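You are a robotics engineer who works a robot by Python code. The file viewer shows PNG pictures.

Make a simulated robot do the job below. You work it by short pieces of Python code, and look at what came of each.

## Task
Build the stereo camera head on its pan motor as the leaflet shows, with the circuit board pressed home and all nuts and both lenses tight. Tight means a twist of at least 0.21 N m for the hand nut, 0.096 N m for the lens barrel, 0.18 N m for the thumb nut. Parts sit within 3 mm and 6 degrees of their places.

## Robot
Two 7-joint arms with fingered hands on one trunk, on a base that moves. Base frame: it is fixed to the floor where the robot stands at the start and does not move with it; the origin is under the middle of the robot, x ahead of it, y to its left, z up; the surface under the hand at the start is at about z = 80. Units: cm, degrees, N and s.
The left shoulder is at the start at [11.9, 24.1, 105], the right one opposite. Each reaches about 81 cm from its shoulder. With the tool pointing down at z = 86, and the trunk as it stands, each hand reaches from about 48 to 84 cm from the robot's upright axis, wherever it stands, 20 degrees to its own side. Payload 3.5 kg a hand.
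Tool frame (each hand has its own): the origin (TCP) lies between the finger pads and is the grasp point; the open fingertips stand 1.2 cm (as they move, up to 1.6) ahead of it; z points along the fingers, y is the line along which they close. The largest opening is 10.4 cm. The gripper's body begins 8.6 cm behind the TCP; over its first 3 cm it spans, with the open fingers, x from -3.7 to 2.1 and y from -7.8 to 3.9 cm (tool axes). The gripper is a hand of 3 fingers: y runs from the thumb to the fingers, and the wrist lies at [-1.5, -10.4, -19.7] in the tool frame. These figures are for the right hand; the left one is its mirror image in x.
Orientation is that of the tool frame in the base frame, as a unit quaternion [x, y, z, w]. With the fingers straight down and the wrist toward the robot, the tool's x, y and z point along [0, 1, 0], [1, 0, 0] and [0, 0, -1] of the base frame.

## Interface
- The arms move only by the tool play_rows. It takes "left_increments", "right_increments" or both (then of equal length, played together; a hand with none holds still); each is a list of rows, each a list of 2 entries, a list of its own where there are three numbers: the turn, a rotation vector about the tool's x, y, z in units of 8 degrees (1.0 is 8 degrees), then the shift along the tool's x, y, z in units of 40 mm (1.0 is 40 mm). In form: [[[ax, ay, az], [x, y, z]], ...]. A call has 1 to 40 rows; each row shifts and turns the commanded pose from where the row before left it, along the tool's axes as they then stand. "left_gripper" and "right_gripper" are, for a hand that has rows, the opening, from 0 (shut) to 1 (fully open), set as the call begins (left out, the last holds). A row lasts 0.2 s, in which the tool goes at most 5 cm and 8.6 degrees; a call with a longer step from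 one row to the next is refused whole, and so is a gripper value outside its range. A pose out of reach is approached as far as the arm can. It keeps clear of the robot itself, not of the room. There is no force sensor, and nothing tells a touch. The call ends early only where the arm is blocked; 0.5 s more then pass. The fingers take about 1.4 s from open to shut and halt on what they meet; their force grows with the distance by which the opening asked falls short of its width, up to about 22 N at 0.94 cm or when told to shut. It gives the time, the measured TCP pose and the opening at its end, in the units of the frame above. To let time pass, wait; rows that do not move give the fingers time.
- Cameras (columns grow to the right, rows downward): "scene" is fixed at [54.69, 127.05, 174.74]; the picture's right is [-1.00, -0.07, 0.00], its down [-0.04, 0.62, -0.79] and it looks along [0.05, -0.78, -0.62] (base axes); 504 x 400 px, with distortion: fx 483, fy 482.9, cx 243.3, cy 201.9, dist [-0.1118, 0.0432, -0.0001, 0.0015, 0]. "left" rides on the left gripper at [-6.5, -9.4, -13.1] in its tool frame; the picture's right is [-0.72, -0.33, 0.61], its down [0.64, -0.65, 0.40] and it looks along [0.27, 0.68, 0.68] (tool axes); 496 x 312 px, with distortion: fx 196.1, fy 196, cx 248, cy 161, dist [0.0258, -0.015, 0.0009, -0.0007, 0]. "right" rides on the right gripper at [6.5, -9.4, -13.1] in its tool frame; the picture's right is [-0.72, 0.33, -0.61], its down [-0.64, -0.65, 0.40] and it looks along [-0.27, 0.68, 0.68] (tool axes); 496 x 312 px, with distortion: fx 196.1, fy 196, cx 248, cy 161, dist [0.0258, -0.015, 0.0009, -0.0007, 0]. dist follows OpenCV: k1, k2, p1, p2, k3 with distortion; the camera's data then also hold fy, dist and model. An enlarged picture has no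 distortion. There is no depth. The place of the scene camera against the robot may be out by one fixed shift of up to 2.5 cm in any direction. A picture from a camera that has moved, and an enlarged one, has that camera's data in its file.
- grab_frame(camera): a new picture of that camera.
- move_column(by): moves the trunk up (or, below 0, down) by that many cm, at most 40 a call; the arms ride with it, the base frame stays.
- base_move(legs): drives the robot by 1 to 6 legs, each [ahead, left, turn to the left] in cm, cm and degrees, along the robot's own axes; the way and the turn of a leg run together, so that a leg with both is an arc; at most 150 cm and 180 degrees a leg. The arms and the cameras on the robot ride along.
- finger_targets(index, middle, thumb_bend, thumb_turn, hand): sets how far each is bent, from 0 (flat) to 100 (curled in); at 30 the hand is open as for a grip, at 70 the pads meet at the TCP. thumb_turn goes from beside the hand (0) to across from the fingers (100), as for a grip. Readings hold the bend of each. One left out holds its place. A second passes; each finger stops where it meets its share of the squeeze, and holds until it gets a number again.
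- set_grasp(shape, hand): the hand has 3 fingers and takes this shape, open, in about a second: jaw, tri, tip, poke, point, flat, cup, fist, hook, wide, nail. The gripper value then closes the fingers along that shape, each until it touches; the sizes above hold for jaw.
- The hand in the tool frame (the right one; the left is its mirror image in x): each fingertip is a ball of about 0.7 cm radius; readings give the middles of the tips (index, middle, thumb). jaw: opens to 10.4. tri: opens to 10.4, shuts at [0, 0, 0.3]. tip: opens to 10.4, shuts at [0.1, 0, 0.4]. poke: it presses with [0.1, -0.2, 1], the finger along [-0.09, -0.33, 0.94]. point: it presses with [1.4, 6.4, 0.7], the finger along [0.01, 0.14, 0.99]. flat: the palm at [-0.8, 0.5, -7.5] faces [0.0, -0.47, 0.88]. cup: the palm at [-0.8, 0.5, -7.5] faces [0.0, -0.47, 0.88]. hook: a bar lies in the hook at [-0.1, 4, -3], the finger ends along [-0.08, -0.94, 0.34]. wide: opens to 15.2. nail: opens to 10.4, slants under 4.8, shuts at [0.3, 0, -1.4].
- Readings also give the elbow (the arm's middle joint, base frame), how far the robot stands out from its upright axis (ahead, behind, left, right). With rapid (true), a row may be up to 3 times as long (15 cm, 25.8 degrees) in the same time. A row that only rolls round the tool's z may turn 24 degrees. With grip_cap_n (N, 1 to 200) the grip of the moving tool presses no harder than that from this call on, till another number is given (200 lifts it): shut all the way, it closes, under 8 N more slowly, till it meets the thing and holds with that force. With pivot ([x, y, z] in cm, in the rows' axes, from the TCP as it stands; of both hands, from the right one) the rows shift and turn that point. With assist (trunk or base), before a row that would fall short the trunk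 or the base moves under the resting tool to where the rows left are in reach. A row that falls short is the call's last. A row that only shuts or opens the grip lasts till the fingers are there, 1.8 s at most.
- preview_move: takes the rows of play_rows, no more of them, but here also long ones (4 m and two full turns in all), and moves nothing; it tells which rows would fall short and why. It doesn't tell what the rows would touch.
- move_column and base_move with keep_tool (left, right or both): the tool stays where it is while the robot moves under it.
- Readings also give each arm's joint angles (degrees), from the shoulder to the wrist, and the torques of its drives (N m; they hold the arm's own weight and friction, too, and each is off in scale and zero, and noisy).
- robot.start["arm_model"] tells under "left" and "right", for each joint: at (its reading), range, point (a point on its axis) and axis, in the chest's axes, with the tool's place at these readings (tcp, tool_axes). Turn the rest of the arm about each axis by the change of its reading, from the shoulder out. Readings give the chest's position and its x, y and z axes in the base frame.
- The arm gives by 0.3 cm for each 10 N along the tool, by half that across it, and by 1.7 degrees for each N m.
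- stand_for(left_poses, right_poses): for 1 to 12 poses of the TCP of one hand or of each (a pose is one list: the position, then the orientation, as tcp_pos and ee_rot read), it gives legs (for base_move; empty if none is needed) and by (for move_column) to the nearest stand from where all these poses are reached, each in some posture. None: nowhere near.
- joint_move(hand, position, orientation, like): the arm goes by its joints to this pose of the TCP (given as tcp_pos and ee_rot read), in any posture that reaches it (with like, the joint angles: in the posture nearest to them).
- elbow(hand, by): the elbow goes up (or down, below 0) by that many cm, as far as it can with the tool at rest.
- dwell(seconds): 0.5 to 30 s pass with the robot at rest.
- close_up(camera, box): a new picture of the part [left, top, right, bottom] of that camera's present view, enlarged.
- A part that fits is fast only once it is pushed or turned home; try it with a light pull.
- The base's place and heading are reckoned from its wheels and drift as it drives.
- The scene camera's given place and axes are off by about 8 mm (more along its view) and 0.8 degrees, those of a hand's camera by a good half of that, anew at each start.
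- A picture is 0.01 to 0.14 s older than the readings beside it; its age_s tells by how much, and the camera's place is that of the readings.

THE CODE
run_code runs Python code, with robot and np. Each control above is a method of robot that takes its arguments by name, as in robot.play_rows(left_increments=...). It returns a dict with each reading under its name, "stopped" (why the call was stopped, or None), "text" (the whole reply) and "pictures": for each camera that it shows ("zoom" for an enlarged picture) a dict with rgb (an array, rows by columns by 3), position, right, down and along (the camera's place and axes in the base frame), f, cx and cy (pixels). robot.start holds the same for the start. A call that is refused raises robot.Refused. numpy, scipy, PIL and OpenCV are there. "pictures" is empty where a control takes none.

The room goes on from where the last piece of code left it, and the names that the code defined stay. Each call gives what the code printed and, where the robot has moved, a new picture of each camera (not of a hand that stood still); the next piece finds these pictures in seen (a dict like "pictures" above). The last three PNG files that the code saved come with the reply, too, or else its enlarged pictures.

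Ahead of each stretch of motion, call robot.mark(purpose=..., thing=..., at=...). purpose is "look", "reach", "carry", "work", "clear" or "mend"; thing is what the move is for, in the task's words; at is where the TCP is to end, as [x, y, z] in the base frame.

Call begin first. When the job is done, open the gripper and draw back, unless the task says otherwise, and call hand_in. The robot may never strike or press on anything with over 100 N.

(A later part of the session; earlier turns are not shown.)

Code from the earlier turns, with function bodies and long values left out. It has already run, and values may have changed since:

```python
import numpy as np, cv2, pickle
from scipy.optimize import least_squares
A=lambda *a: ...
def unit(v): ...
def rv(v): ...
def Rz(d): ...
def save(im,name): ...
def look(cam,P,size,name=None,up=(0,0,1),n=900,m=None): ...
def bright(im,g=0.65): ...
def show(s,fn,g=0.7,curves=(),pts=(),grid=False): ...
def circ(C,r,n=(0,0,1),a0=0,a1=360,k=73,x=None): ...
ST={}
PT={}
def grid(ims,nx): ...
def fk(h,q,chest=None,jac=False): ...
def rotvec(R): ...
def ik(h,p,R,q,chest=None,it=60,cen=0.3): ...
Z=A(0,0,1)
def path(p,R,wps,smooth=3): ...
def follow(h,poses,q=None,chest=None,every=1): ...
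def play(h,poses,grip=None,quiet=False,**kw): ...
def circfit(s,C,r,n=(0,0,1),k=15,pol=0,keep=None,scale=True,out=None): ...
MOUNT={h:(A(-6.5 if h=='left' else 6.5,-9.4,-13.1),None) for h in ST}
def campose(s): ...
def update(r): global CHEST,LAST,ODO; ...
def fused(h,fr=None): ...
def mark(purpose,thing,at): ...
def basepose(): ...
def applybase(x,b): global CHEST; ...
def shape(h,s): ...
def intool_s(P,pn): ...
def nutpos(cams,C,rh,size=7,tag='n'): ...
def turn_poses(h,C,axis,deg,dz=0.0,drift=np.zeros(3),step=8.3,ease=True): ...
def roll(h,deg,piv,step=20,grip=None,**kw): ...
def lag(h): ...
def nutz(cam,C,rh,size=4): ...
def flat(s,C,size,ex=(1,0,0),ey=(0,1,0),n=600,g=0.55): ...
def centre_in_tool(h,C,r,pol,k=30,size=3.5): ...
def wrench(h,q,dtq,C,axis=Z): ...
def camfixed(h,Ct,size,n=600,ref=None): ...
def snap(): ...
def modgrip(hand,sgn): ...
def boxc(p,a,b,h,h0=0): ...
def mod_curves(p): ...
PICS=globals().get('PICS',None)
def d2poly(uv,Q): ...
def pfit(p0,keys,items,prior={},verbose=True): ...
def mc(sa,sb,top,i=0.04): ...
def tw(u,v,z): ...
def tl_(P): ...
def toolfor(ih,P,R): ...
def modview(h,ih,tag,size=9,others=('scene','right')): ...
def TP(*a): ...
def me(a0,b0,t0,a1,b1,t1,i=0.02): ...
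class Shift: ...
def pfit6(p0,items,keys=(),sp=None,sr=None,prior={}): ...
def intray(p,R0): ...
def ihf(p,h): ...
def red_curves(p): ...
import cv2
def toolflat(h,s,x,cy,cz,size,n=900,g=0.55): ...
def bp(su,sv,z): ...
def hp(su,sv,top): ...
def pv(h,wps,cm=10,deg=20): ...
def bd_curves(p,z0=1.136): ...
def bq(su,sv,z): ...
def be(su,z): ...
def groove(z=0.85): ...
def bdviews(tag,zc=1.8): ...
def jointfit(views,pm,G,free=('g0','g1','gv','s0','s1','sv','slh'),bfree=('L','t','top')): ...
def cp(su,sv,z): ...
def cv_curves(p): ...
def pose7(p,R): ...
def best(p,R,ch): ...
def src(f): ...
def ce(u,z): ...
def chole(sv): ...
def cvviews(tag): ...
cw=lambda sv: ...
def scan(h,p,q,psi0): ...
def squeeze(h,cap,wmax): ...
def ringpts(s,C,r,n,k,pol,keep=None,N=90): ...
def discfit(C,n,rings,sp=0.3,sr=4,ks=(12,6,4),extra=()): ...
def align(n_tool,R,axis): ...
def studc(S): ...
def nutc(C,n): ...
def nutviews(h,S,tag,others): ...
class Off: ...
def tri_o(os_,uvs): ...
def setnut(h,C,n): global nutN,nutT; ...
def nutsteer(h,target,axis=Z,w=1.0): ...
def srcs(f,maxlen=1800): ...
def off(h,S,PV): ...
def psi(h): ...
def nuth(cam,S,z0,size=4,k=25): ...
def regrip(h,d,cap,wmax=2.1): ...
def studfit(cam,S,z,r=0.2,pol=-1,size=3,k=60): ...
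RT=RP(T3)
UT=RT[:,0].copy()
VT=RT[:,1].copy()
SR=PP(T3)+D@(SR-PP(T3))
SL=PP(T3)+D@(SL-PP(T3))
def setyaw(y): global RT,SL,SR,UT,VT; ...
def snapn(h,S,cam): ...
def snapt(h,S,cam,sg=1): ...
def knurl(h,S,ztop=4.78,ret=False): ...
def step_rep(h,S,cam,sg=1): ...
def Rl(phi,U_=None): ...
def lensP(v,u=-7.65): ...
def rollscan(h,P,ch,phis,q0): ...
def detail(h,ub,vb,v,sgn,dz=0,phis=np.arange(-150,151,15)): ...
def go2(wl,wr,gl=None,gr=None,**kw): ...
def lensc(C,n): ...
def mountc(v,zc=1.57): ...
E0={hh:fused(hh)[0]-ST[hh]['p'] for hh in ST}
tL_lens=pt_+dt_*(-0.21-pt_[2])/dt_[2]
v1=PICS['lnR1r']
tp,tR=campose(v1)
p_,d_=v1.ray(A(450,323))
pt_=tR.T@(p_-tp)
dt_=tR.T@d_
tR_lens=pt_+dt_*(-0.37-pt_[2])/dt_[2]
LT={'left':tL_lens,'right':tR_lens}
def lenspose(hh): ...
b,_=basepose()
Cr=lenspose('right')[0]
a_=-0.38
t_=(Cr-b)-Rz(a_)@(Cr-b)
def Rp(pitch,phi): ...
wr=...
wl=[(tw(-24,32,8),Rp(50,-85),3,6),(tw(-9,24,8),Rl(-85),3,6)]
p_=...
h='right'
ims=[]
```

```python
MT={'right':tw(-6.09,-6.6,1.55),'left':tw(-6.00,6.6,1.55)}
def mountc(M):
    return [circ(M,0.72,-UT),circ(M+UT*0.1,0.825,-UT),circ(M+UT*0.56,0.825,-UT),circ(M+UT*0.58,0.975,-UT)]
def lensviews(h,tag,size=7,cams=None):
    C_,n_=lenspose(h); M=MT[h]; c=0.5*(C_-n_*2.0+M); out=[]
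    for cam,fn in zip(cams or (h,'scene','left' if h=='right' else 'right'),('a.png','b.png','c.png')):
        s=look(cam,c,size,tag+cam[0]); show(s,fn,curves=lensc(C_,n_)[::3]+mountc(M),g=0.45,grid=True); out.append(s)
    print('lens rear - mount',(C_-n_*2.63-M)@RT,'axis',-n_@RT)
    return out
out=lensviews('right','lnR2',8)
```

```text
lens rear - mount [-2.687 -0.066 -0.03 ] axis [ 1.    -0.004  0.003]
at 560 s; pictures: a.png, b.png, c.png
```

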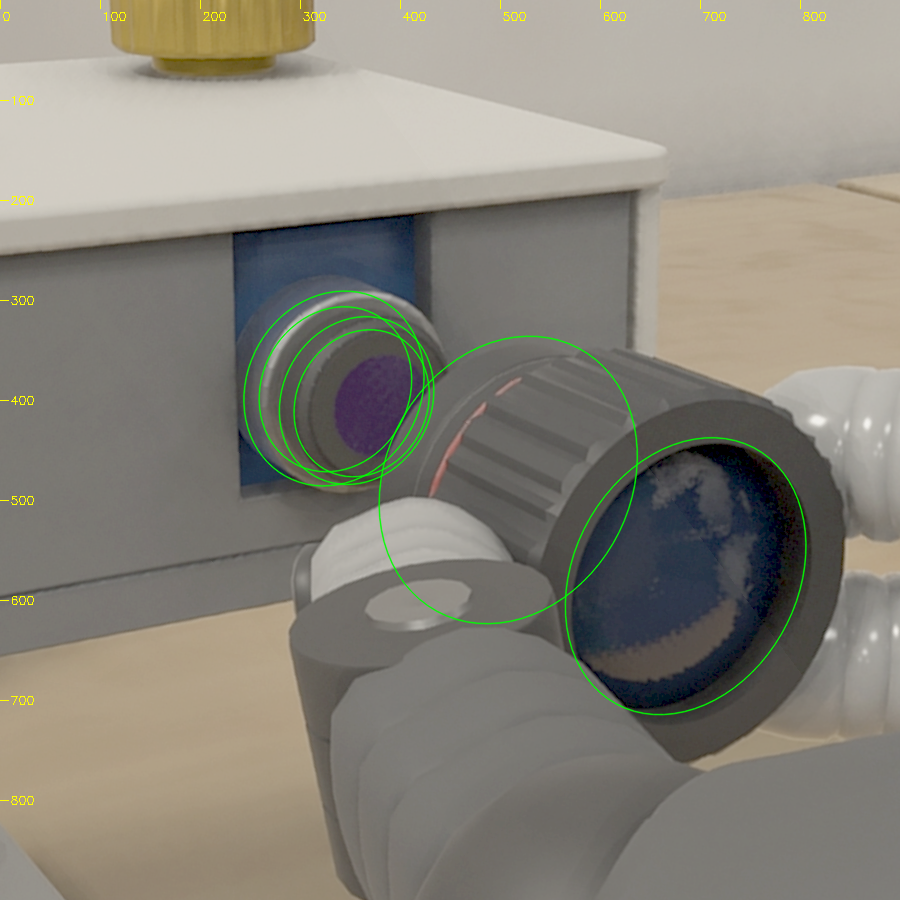

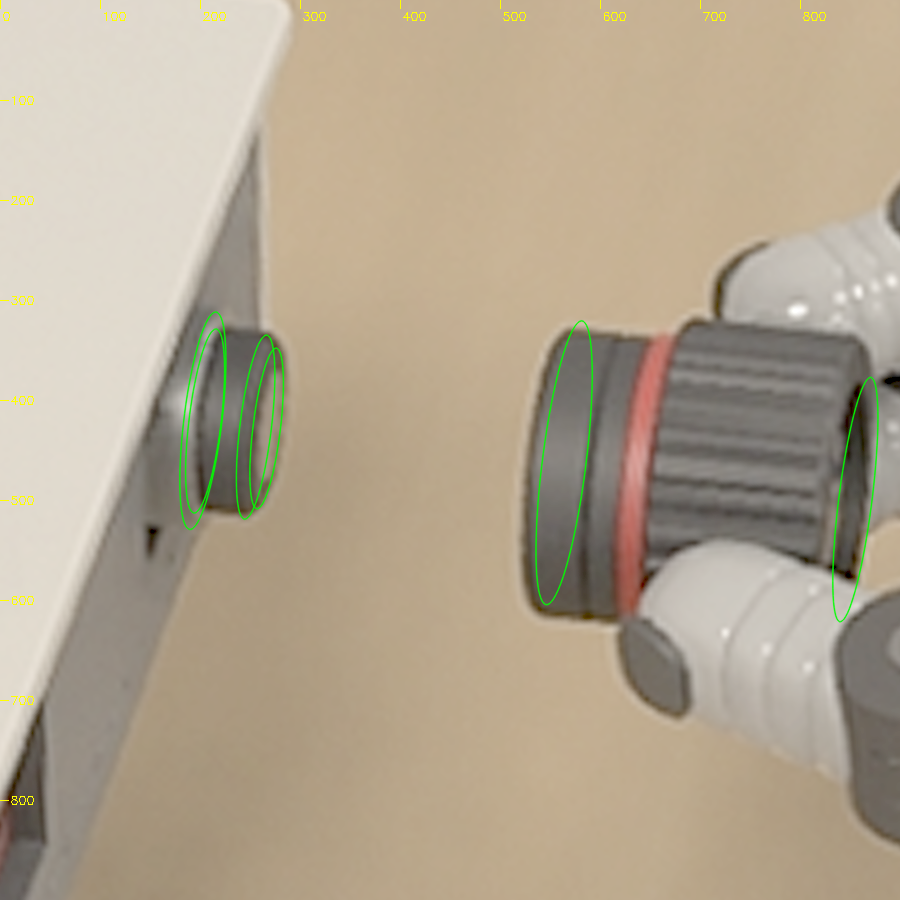

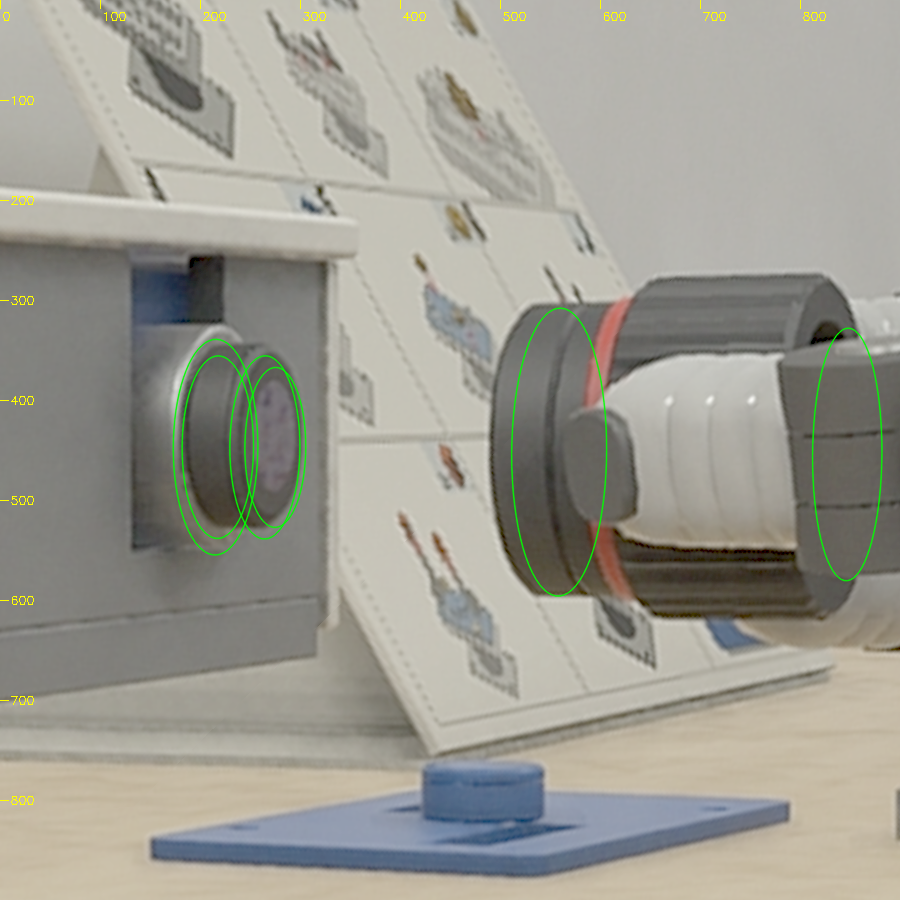

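```python
from scipy.ndimage import map_coordinates,gaussian_filter
def hull2d(s,curves):
    Q=np.vstack([s.proj(c) for c in curves]).astype(np.float32); H=cv2.convexHull(Q)[:,0].astype(float)
    H=np.vstack([H,H[:1]]); d=np.r_[0,np.cumsum(np.linalg.norm(np.diff(H,axis=0),axis=1))]; t=np.arange(0,d[-1],4.0)
    P=np.c_[np.interp(t,d,H[:,0]),np.interp(t,d,H[:,1])]; T=np.roll(P,-2,0)-np.roll(P,2,0); N=np.c_[T[:,1],-T[:,0]]; N/=np.linalg.norm(N,axis=1)[:,None]
    N*=np.sign(((P-P.mean(0))*N).sum(1))[:,None]; return P,N
def shiftfit(s,P,N,pol,x0=(0,0),ks=(12,6,4),chan=None):
    "2-D shift of an outline; pol +1: brighter outside"
    g=s.rgb.astype(float); g=gaussian_filter(np.log(g.mean(-1)+8) if chan is None else chan(g),1.5); x=A(*x0).astype(float)
    for k in ks:
        o=np.arange(-k,k+.01,.5); Q=P[:,None]+x+N[:,None]*o[None,:,None]; v=map_coordinates(g,[Q[...,1],Q[...,0]],order=1); d=np.gradient(v,axis=1); d=d*pol if pol else abs(d)
        i=d.argmax(1); w=np.clip(d.max(1),0,None); w=np.minimum(w/np.median(w),1.0); e=o[i]
        r=least_squares(lambda y:np.r_[(N@y[:2]+y[2]-e)*w,y[2]*1.0,y[:2]*0.05],np.zeros(3),loss='cauchy',f_scale=1.0); x=x+r.x[:2]
    return x,round(r.x[2],1),round(float(np.median(abs(r.fun))),2)
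def relsolve(pics,dls,P):
    J=[];b=[]
    for s,dl in zip(pics,dls):
        q=s.proj(P); Jc=np.array([(s.proj(P+RT[:,i]*0.1)-q)/0.1 for i in range(3)]).T; J.append(Jc); b.append(A(*dl))
    J=np.vstack(J); b=np.concatenate(b); x=np.linalg.lstsq(J,b,rcond=None)[0]; return x,np.round(J@x-b,1)
def lensfit(h,out,l0s,m0s,fn='a.png'):
    C_,n_=lenspose(h); M=MT[h]; rear=C_-n_*2.63; ims=[]; dl=[]; dm=[]
    for s,l0,m0 in zip(out,l0s,m0s):
        P,N=hull2d(s,[circ(rear+n_*0.03,1.27,n_),circ(rear+n_*0.7,1.27,n_)]); ax=unit(s.proj(rear)-s.proj(C_)); kp=(N@ax>-0.15)
        x,dr,md=shiftfit(s,P[kp],N[kp],1 if s.cam!=h else 0,l0,ks=(7,4,3)); im=bright(s.rgb,0.45).copy()
        for u in P[kp]+x: cv2.circle(im,(int(u[0]),int(u[1])),1,(0,255,0),-1)
        P,N=hull2d(s,[circ(M,0.72,-UT),circ(M+UT*0.1,0.825,-UT),circ(M+UT*0.5,0.825,-UT)]); kp=(N@ax<0.15)
        y,dr2,md2=shiftfit(s,P[kp],N[kp],1,m0,ks=(7,4,3))
        for u in P[kp]+y: cv2.circle(im,(int(u[0]),int(u[1])),1,(255,0,255),-1)
        print(s.cam,'lens',np.round(x,1),dr,md,'mount',np.round(y,1),dr2,md2); dl.append(x); dm.append(y); ims.append(im[150:750])
    for im,f in zip(ims,('a.png','b.png','c.png')): save(im,f)
    return dl,dm
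dl,dm=lensfit('right',out,[(0,1),(-12,10),(-18,-1)],[(18,2),(3,-2),(0,-11)])
C_,n_=lenspose(h); x,res=relsolve(out,[a-b for a,b in zip(dl,dm)],MT[h]); print(x,res,(C_-n_*2.63-MT[h])@RT+x)
x,res=relsolve(out,[(-18,-1),(-15,12),(-18,10)],MT[h]); print(x,res,(C_-n_*2.63-MT[h])@RT+x)
```

```text
right lens [-3.2  7. ] -0.8 0.24 mount [14.6 -0.6] 1.4 0.58
scene lens [-18.7   7.2] 0.2 1.05 mount [ 4.  -2.9] -0.9 0.79
left lens [-23.1  -3.1] 1.8 0.69 mount [ -3.9 -11.2] 0.2 0.29
[ 0.169  0.094 -0.082] [ 1.  -2.2  1.9  1.2 -2.2  1. ] [-2.518  0.028 -0.112]
[ 0.123  0.125 -0.053] [ 0.5  5.  -1.4 -0.7  0.1 -4. ] [-2.564  0.059 -0.083]
at 560 s; pictures: a.png, b.png, c.png
```

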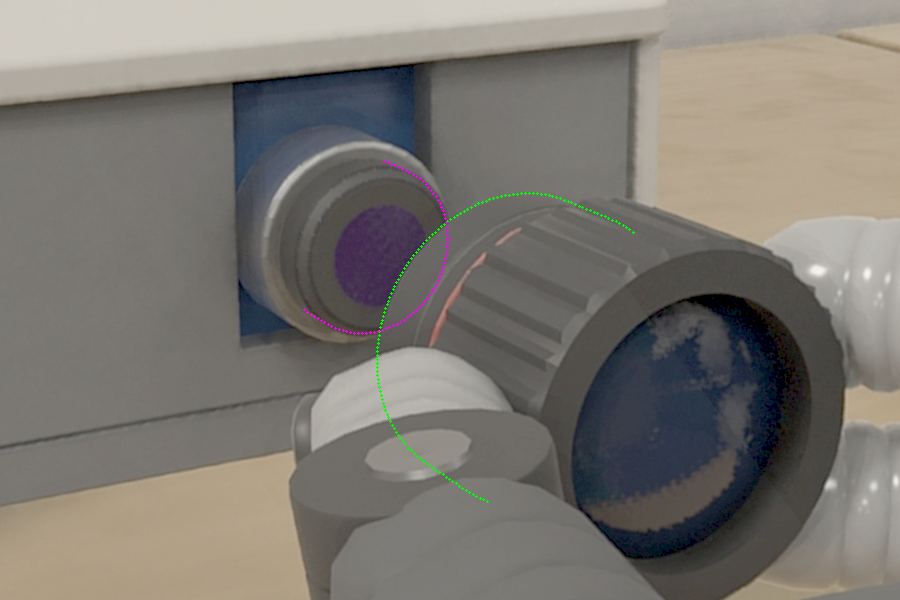

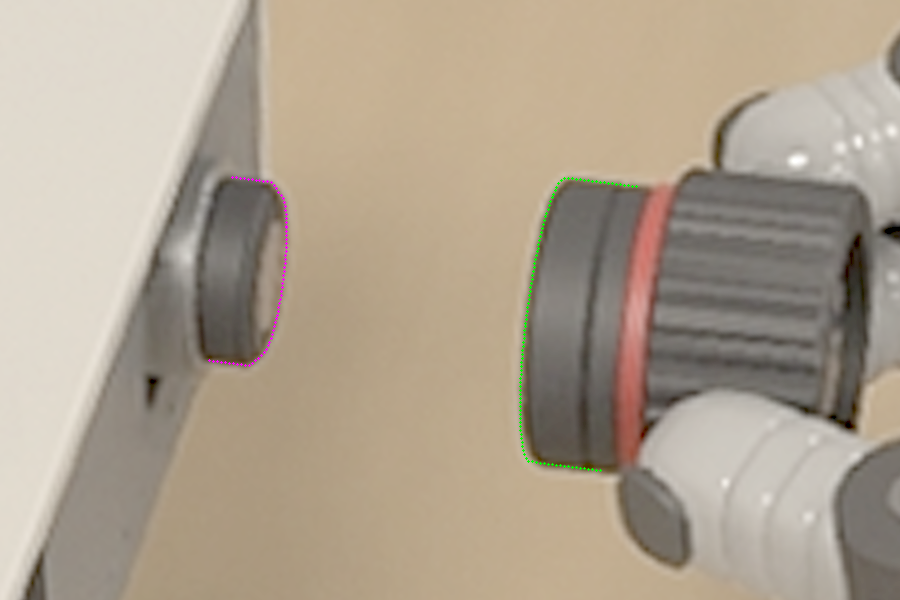

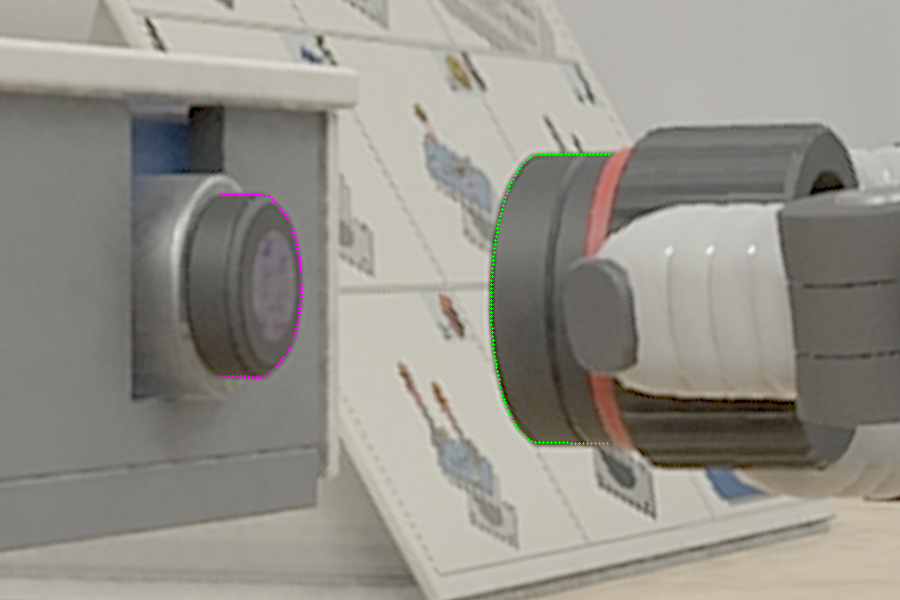

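```python
XC={'right':A(0.169,0.094,-0.082)}
p,R=ST[h]['p'].copy(),ST[h]['R'].copy(); d=Z*0.11-VT*0.03
mark('carry','lens barrel',p+d+UT*2.7)
play(h,[(p+d*min(1,(i+1)/3)+UT*u_,R) for i,u_ in enumerate((0.35,0.95,1.5,1.9,2.12,2.2))])
out=lensviews('right','lnR3',6); k_=8/6
dl2,dm2=lensfit('right',out,[x*k_ for x in dl],[x*k_ for x in dm])
C_,n_=lenspose(h); x,res=relsolve(out[1:],[a-b for a,b in zip(dl2,dm2)][1:],MT[h]); print(x,res,(C_-n_*2.63-MT[h])@RT+x)
```

```text
right t=561.6 stop=None cmd=[49.621 12.438 89.805] real-cmd=[-0.26  -0.087  0.014] rot=[ 0.231 -0.144 -0.26 ] gap=2.19 bend=[61.0, 63.0, 61.0, 100.0]
   tips=[[0.6, 1.98, 0.38], [-1.14, 1.61, 0.35], [0.0, -1.97, 0.3]] q=[ 101.4   -7.1 -120.4   62.5   18.8 -105.2 -150.1] tq=[16.12 -0.31  4.49 -1.09 -0.58 -0.36 -0.03]
lens rear - mount [-0.44  -0.128  0.147] axis [ 1.    -0.005  0.001]
right lens [-1.8  9.1] 0.5 0.49 mount [ 21.2 -10.3] -0.0 0.46
scene lens [-22.4   5.4] -0.2 1.27 mount [ 8.9 -4.2] -2.8 0.37
left lens [-23.1 -10.2] 2.3 0.43 mount [ -8.4 -17.9] -0.2 0.62
[ 0.154  0.025 -0.065] [ 7.9 -2.4 -8.   1.9] [-0.285 -0.102  0.082]
at 562 s; pictures: scene, right, a.png, b.png, c.png
```

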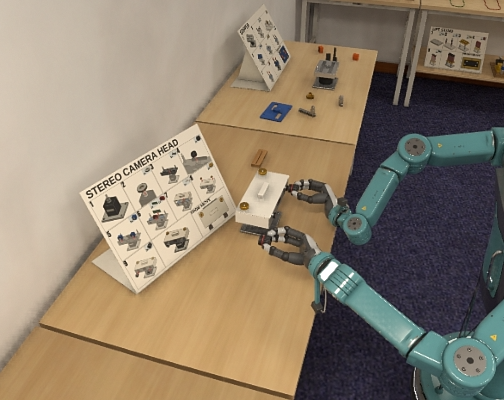

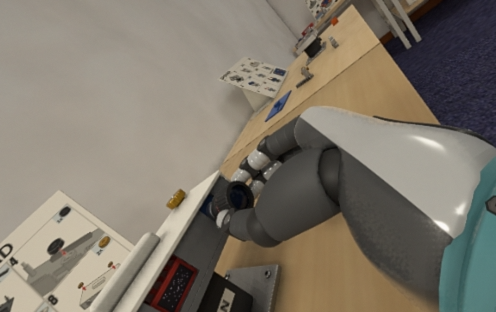

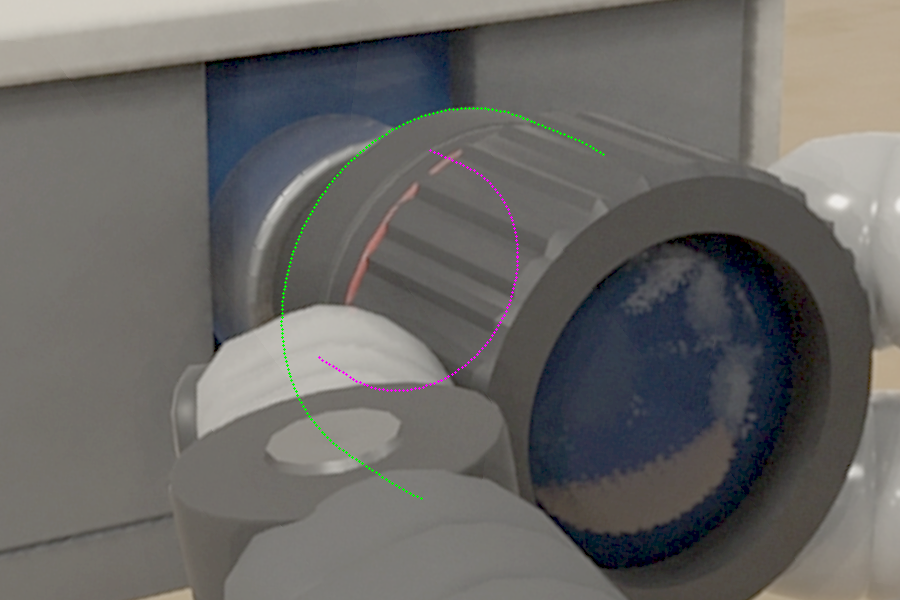

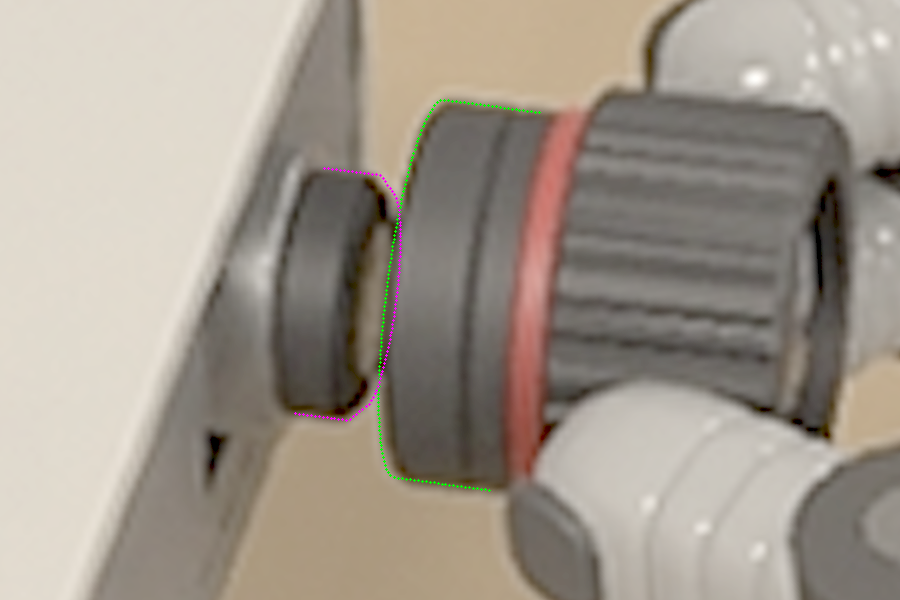

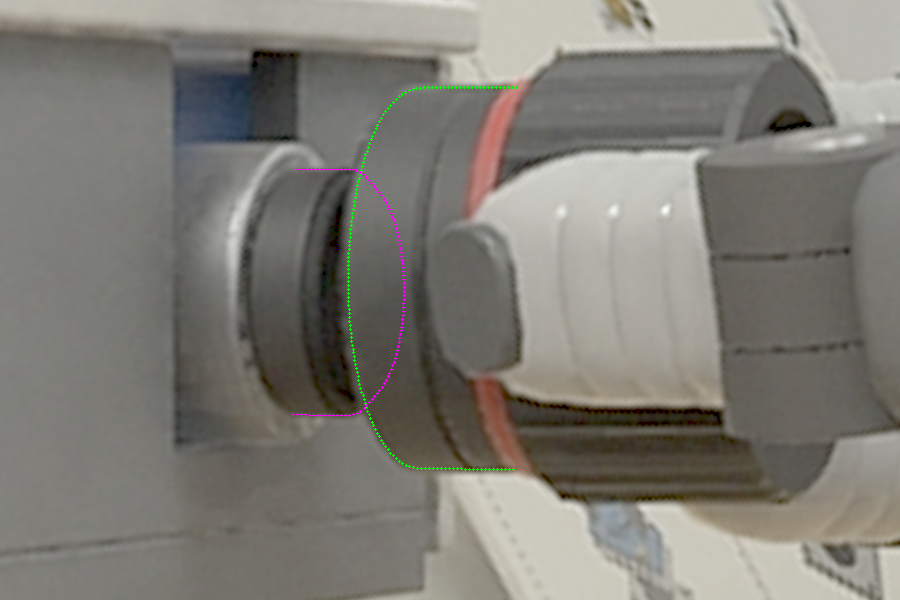

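```python
p,R=ST[h]['p'].copy(),ST[h]['R'].copy(); d=-Z*0.075+VT*0.03; e0=fused(h)[0]-p; tqA=ST[h]['tq'].copy()
play(h,[(p+d+UT*u_,R) for u_ in (0.05,0.15,0.25,0.35,0.45,0.55)]); print((fused(h)[0]-ST[h]['p']-e0)@RT,wrench(h,ST[h]['q'],ST[h]['tq']-tqA,MT[h],UT)[0]@RT)
out=lensviews('right','lnR4',6)
```

```text
right t=563.1 stop=None cmd=[50.163 12.337 89.73 ] real-cmd=[-0.291 -0.133  0.013] rot=[ 0.292 -0.22  -0.251] gap=2.18 bend=[61.0, 63.0, 61.0, 100.0]
   tips=[[0.62, 1.78, 0.46], [-1.14, 1.61, 0.35], [0.0, -1.97, 0.3]] q=[  96.7   -5.3 -112.    60.8    8.6 -105.3 -155.8] tq=[16.18 -0.23  4.64 -0.66 -0.55 -0.41  0.02]
[-0.019 -0.052 -0.001] [-0.848  0.101  0.1  ]
lens rear - mount [ 0.092 -0.149  0.074] axis [ 1.    -0.004  0.003]
at 563 s; pictures: scene, right, a.png, b.png, c.png
```

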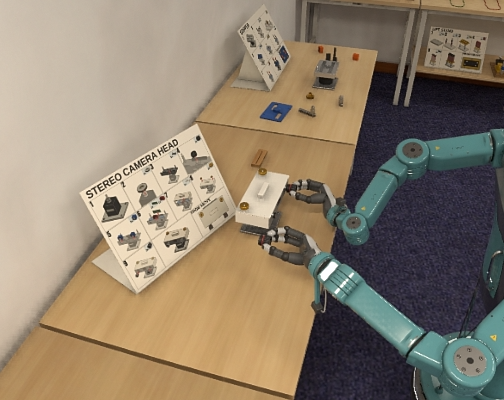

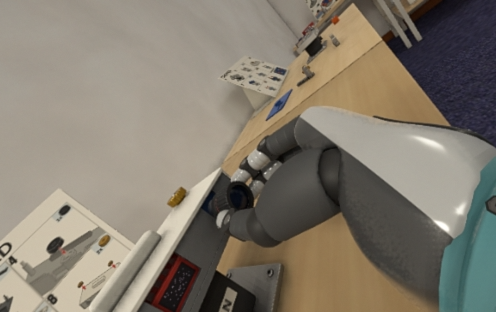

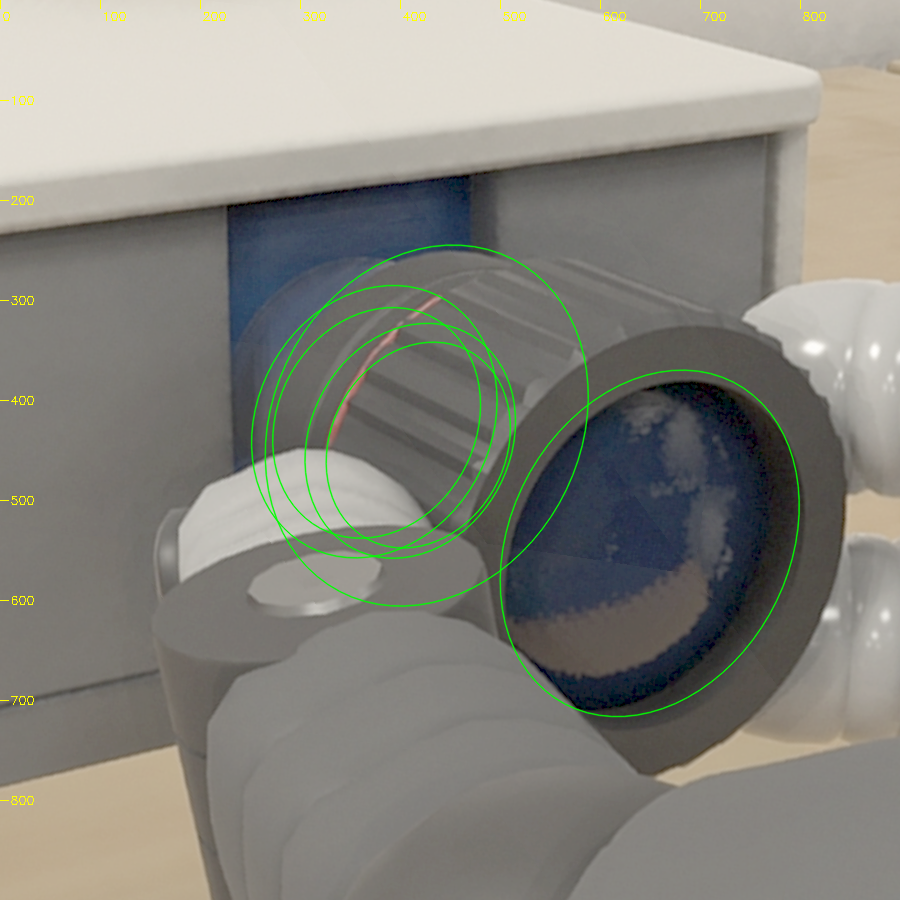

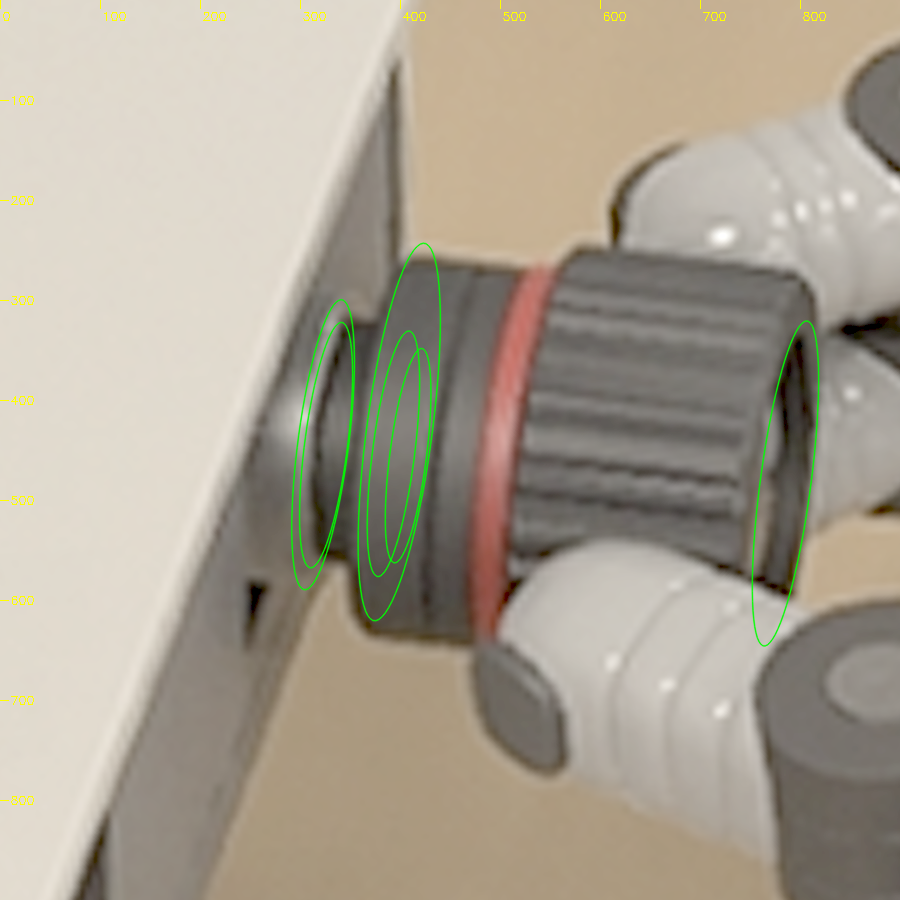

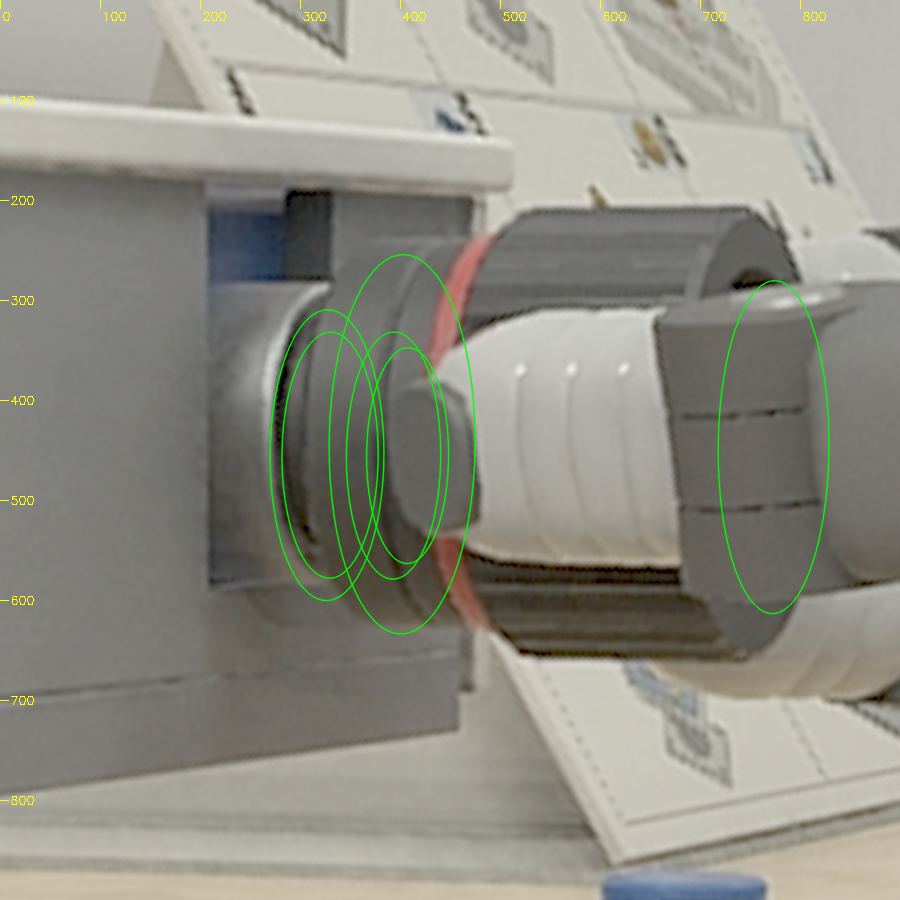

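```python
for hh,cam,fn in (('left','scene','a.png'),('right','left','b.png'),('right','scene','c.png')):
    pf,Rf=fused(hh); Cc=pf+Rf@MOUNT[hh][0]
    s=look(cam,Cc-Rf[:,2]*2,18,n=700); ax=Rf[:,2]
    show(s,fn,curves=[circ(pf-ax*13.1,r_,ax) for r_ in (11.4,13.4)]+[circ(pf-ax*15.1,14.4,ax)],pts=[Cc,Cc-Z*2,Cc-Z*3],g=0.55,grid=True); print(hh,Cc,tl_(Cc))
```

```text
left [46.126 54.926 90.574] [[-22.052  33.929   2.429]]
right [39.41  24.461 96.265] [[-21.334   2.741   8.121]]
right [39.41  24.461 96.265] [[-21.334   2.741   8.121]]
at 563 s; pictures: a.png, b.png, c.png
```

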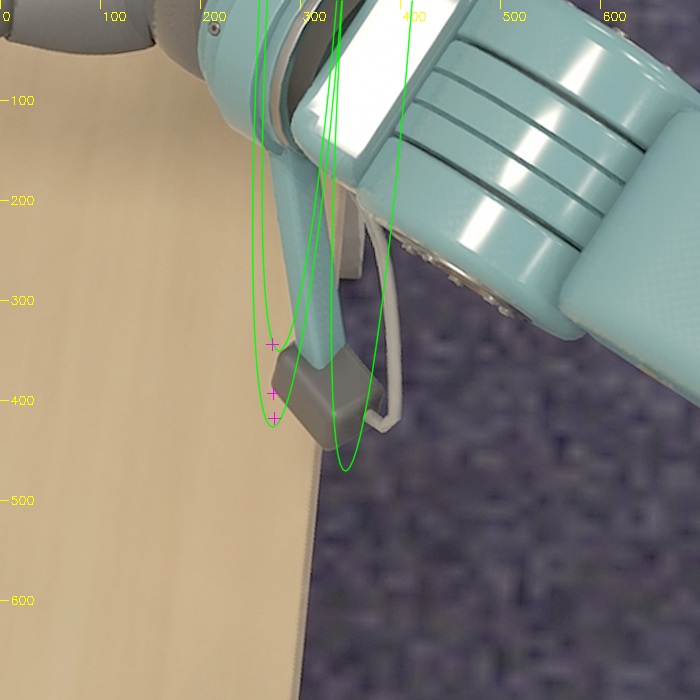

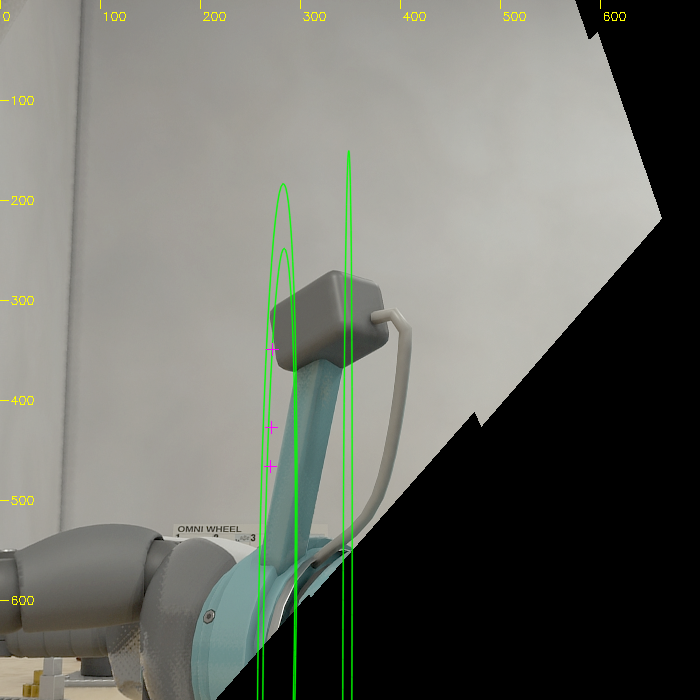

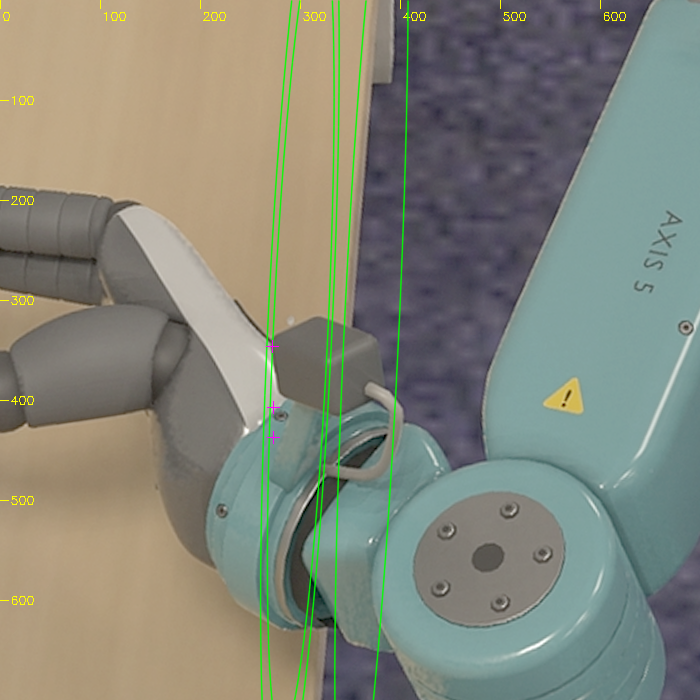

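```python
def phi(h):
    y=ST[h]['R'][:,1]; return np.degrees(np.arctan2(y@VT,-y[2]))
def offl(h):
    pf,Rf=fused(h); return (pf+Rf@A(PVl[0],PVl[1],0)-MT[h])@RT
def snapl(h,cams=None):
    print(LAST['time'],'phi %.0f'%phi(h),'lag',lag(h),'off',offl(h),'gap',ST[h]['gap'],'tq',ST[h]['tq'],ST[h]['tips'].tolist(),'q',ST[h]['q'])
    ims.append(show(camfixed(h,(0,0,0.6),5.5,n=450),None,g=.45))
    for cam in cams or ('scene','left' if h=='right' else 'right'): ims.append(show(look(cam,MT[h]-UT*0.6,5,n=450),None,g=.45))
PVl=A(0.0,0.05,0); ims=[]; print(offl(h))
p,R=ST[h]['p'].copy(),ST[h]['R'].copy()
mark('work','lens barrel',p+UT*0.12)
play(h,[(p+UT*0.12+VT*0.02,R)],quiet=True); snapl(h)
roll(h,90,PVl,step=12); snapl(h)
save(grid(ims,3),'a.png')
```

```text
[-2.168 -0.129  0.048]
563.6 phi -90 lag [-0.22   0.196  0.269] off [-2.153 -0.002  0.144] gap 2.18 tq [16.41 -0.34  5.06 -0.59 -0.62 -0.18 -0.07] [[0.62, 1.78, 0.46], [-1.14, 1.61, 0.35], [0.0, -1.97, 0.3]] q [  95.8   -5.2 -110.3   60.4    6.6 -105.3 -157. ]
565.8 phi 0 lag [ 0.158  0.06  -0.112] off [-2.041  0.072  0.124] gap 2.18 tq [16.    0.09  7.11  2.05 -0.53  0.27 -0.04] [[0.62, 1.78, 0.46], [-1.14, 1.61, 0.35], [0.0, -1.97, 0.3]] q [  81.9   13.3  -65.5   87.6   16.4  -82.6 -116.4]
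at 566 s; pictures: scene, right, a.png
```

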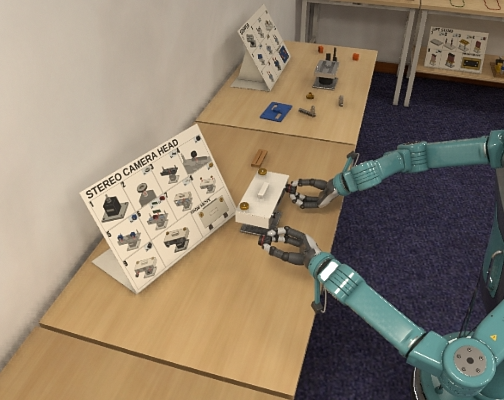

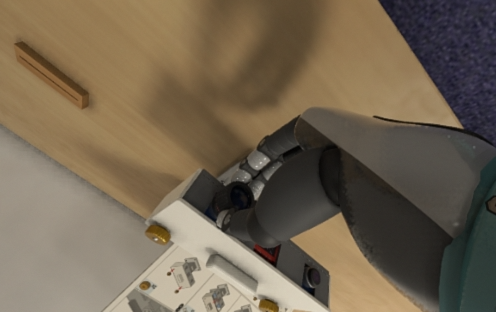

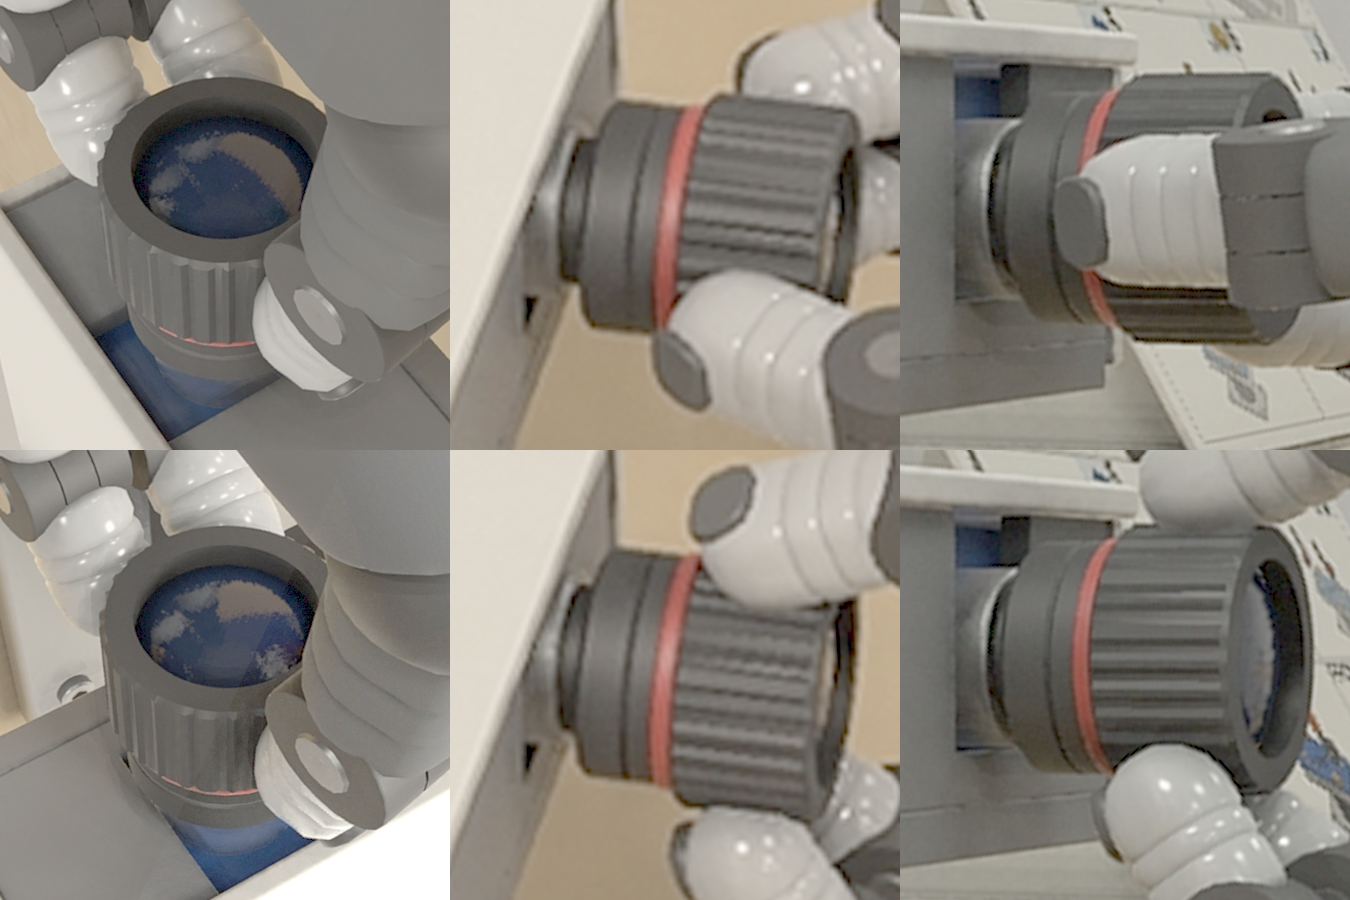

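```python
def lensgap(h,g0=0.3,show_=True):
    "axial place of the lens's red ring and of the tray's wall, from the scene camera"
    M=MT[h]; s=look('scene',M-UT*0.6,5,n=600); p,d=s.ray(s.c); w=-(d-UT*(d@UT)); w=unit(w)
    us=np.arange(-2.0,1.0,0.01); e=np.cross(UT,w); out=[]
    prof=0
    for a in np.radians(np.arange(-20,21,4)):
        q=s.proj(M+UT*us[:,None]+1.3*(w*np.cos(a)+e*np.sin(a))).astype(np.float32); c=cv2.remap(s.rgb,q[None,:,0],q[None,:,1],cv2.INTER_LINEAR)[0].astype(float); prof=prof+c
    red=(prof[:,0]-prof[:,1])/prof.sum(1); red=np.clip(red-0.5*(red.max()+np.median(red)),0,None); ur=float((us*red).sum()/red.sum())
    # the stud on the same side tells how far the head has panned
    S=SR if h=='right' else SL; s2=look('scene',S+Z*4.78,4,n=450); uv=circfit(s2,S+Z*4.78,1.25,k=15,pol=0,scale=False); X=s2.onz(uv,S[2]+4.78); du=(X-S)@UT*6.6/8.62
    print('   red ring u %.3f  head du %.3f  net %.3f'%(ur,du,ur-du)); return ur-du,show(s,None,g=0.45)
ims=[]
g0,_=lensgap(h)
roll(h,85,PVl,step=12); snapl(h); g1,_=lensgap(h); tq1=ST[h]['tq'].copy(); o1=offl(h)
p,R=ST[h]['p'].copy(),ST[h]['R'].copy()
play(h,[(p-UT*0.15,R),(p-UT*0.3,R)],quiet=True); snapl(h); g2,_=lensgap(h); print(offl(h)-o1,wrench(h,ST[h]['q'],ST[h]['tq']-tq1,MT[h],UT)[0]@RT)
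save(grid(ims,3),'a.png')
```

```text
red ring u -0.699  head du 0.004  net -0.703
568.0 phi 85 lag [ 0.219 -0.149  0.207] off [-2.066 -0.005  0.153] gap 2.24 tq [13.95  0.34  5.25  3.32  0.    0.99  0.02] [[0.62, 1.78, 0.46], [-1.14, 1.61, 0.35], [0.0, -1.97, 0.3]] q [ 52.6  17.8 -34.7  94.7  28.6 -27.2 -86.9]
   red ring u -0.632  head du 0.006  net -0.638
568.5 phi 85 lag [ 0.236 -0.127  0.094] off [-2.158  0.074  0.046] gap 2.24 tq [13.27  0.61  4.78  3.9   0.08  0.8   0.11] [[0.56, 1.97, 0.39], [-1.11, 1.73, 0.38], [0.0, -1.97, 0.3]] q [ 52.4  17.7 -34.7  95.   28.3 -27.4 -86.8]
   red ring u -0.724  head du 0.005  net -0.729
[-0.093  0.079 -0.107] [-4.859 -1.601 -0.3  ]
at 569 s; pictures: scene, right, a.png
```

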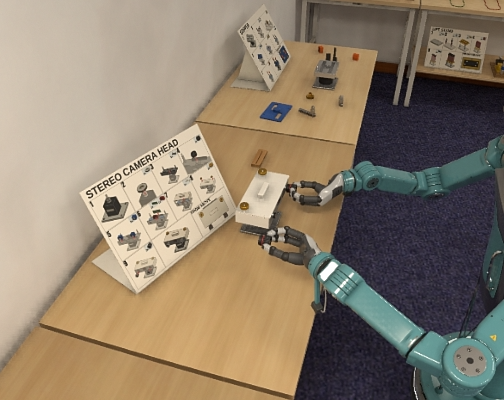

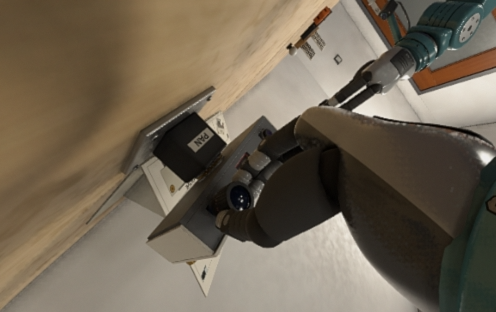

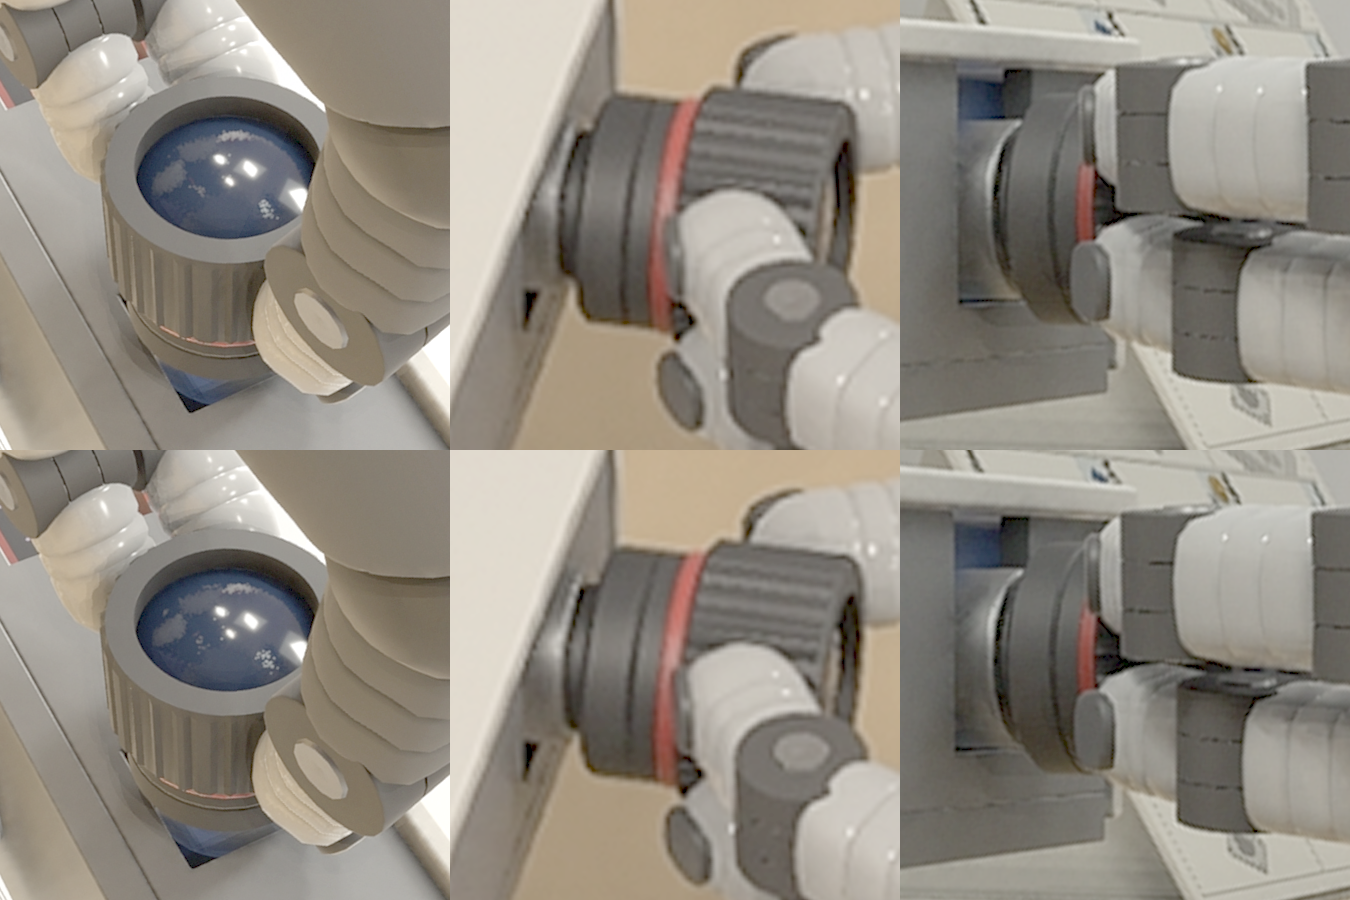

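```python
ims=[]
p,R=ST[h]['p'].copy(),ST[h]['R'].copy()
play(h,[(p-UT*0.2,R)],quiet=True); snapl(h); g3,_=lensgap(h); print(offl(h)-o1,wrench(h,ST[h]['q'],ST[h]['tq']-tq1,MT[h],UT)[0]@RT)
save(grid(ims,3),'a.png')
```

```text
569.1 phi 85 lag [ 0.337 -0.305  0.092] off [-2.276 -0.055  0.088] gap 2.12 tq [11.86  0.14  2.99  3.5   0.36  0.49  0.14] [[0.56, 1.97, 0.39], [-1.11, 1.73, 0.38], [0.02, -1.91, 0.35]] q [ 52.1  17.9 -34.5  95.5  28.  -27.4 -86.7]
   red ring u -0.751  head du -0.007  net -0.744
[-0.21  -0.05  -0.065] [-5.285  0.56  -2.2  ]
at 569 s; pictures: scene, a.png
```

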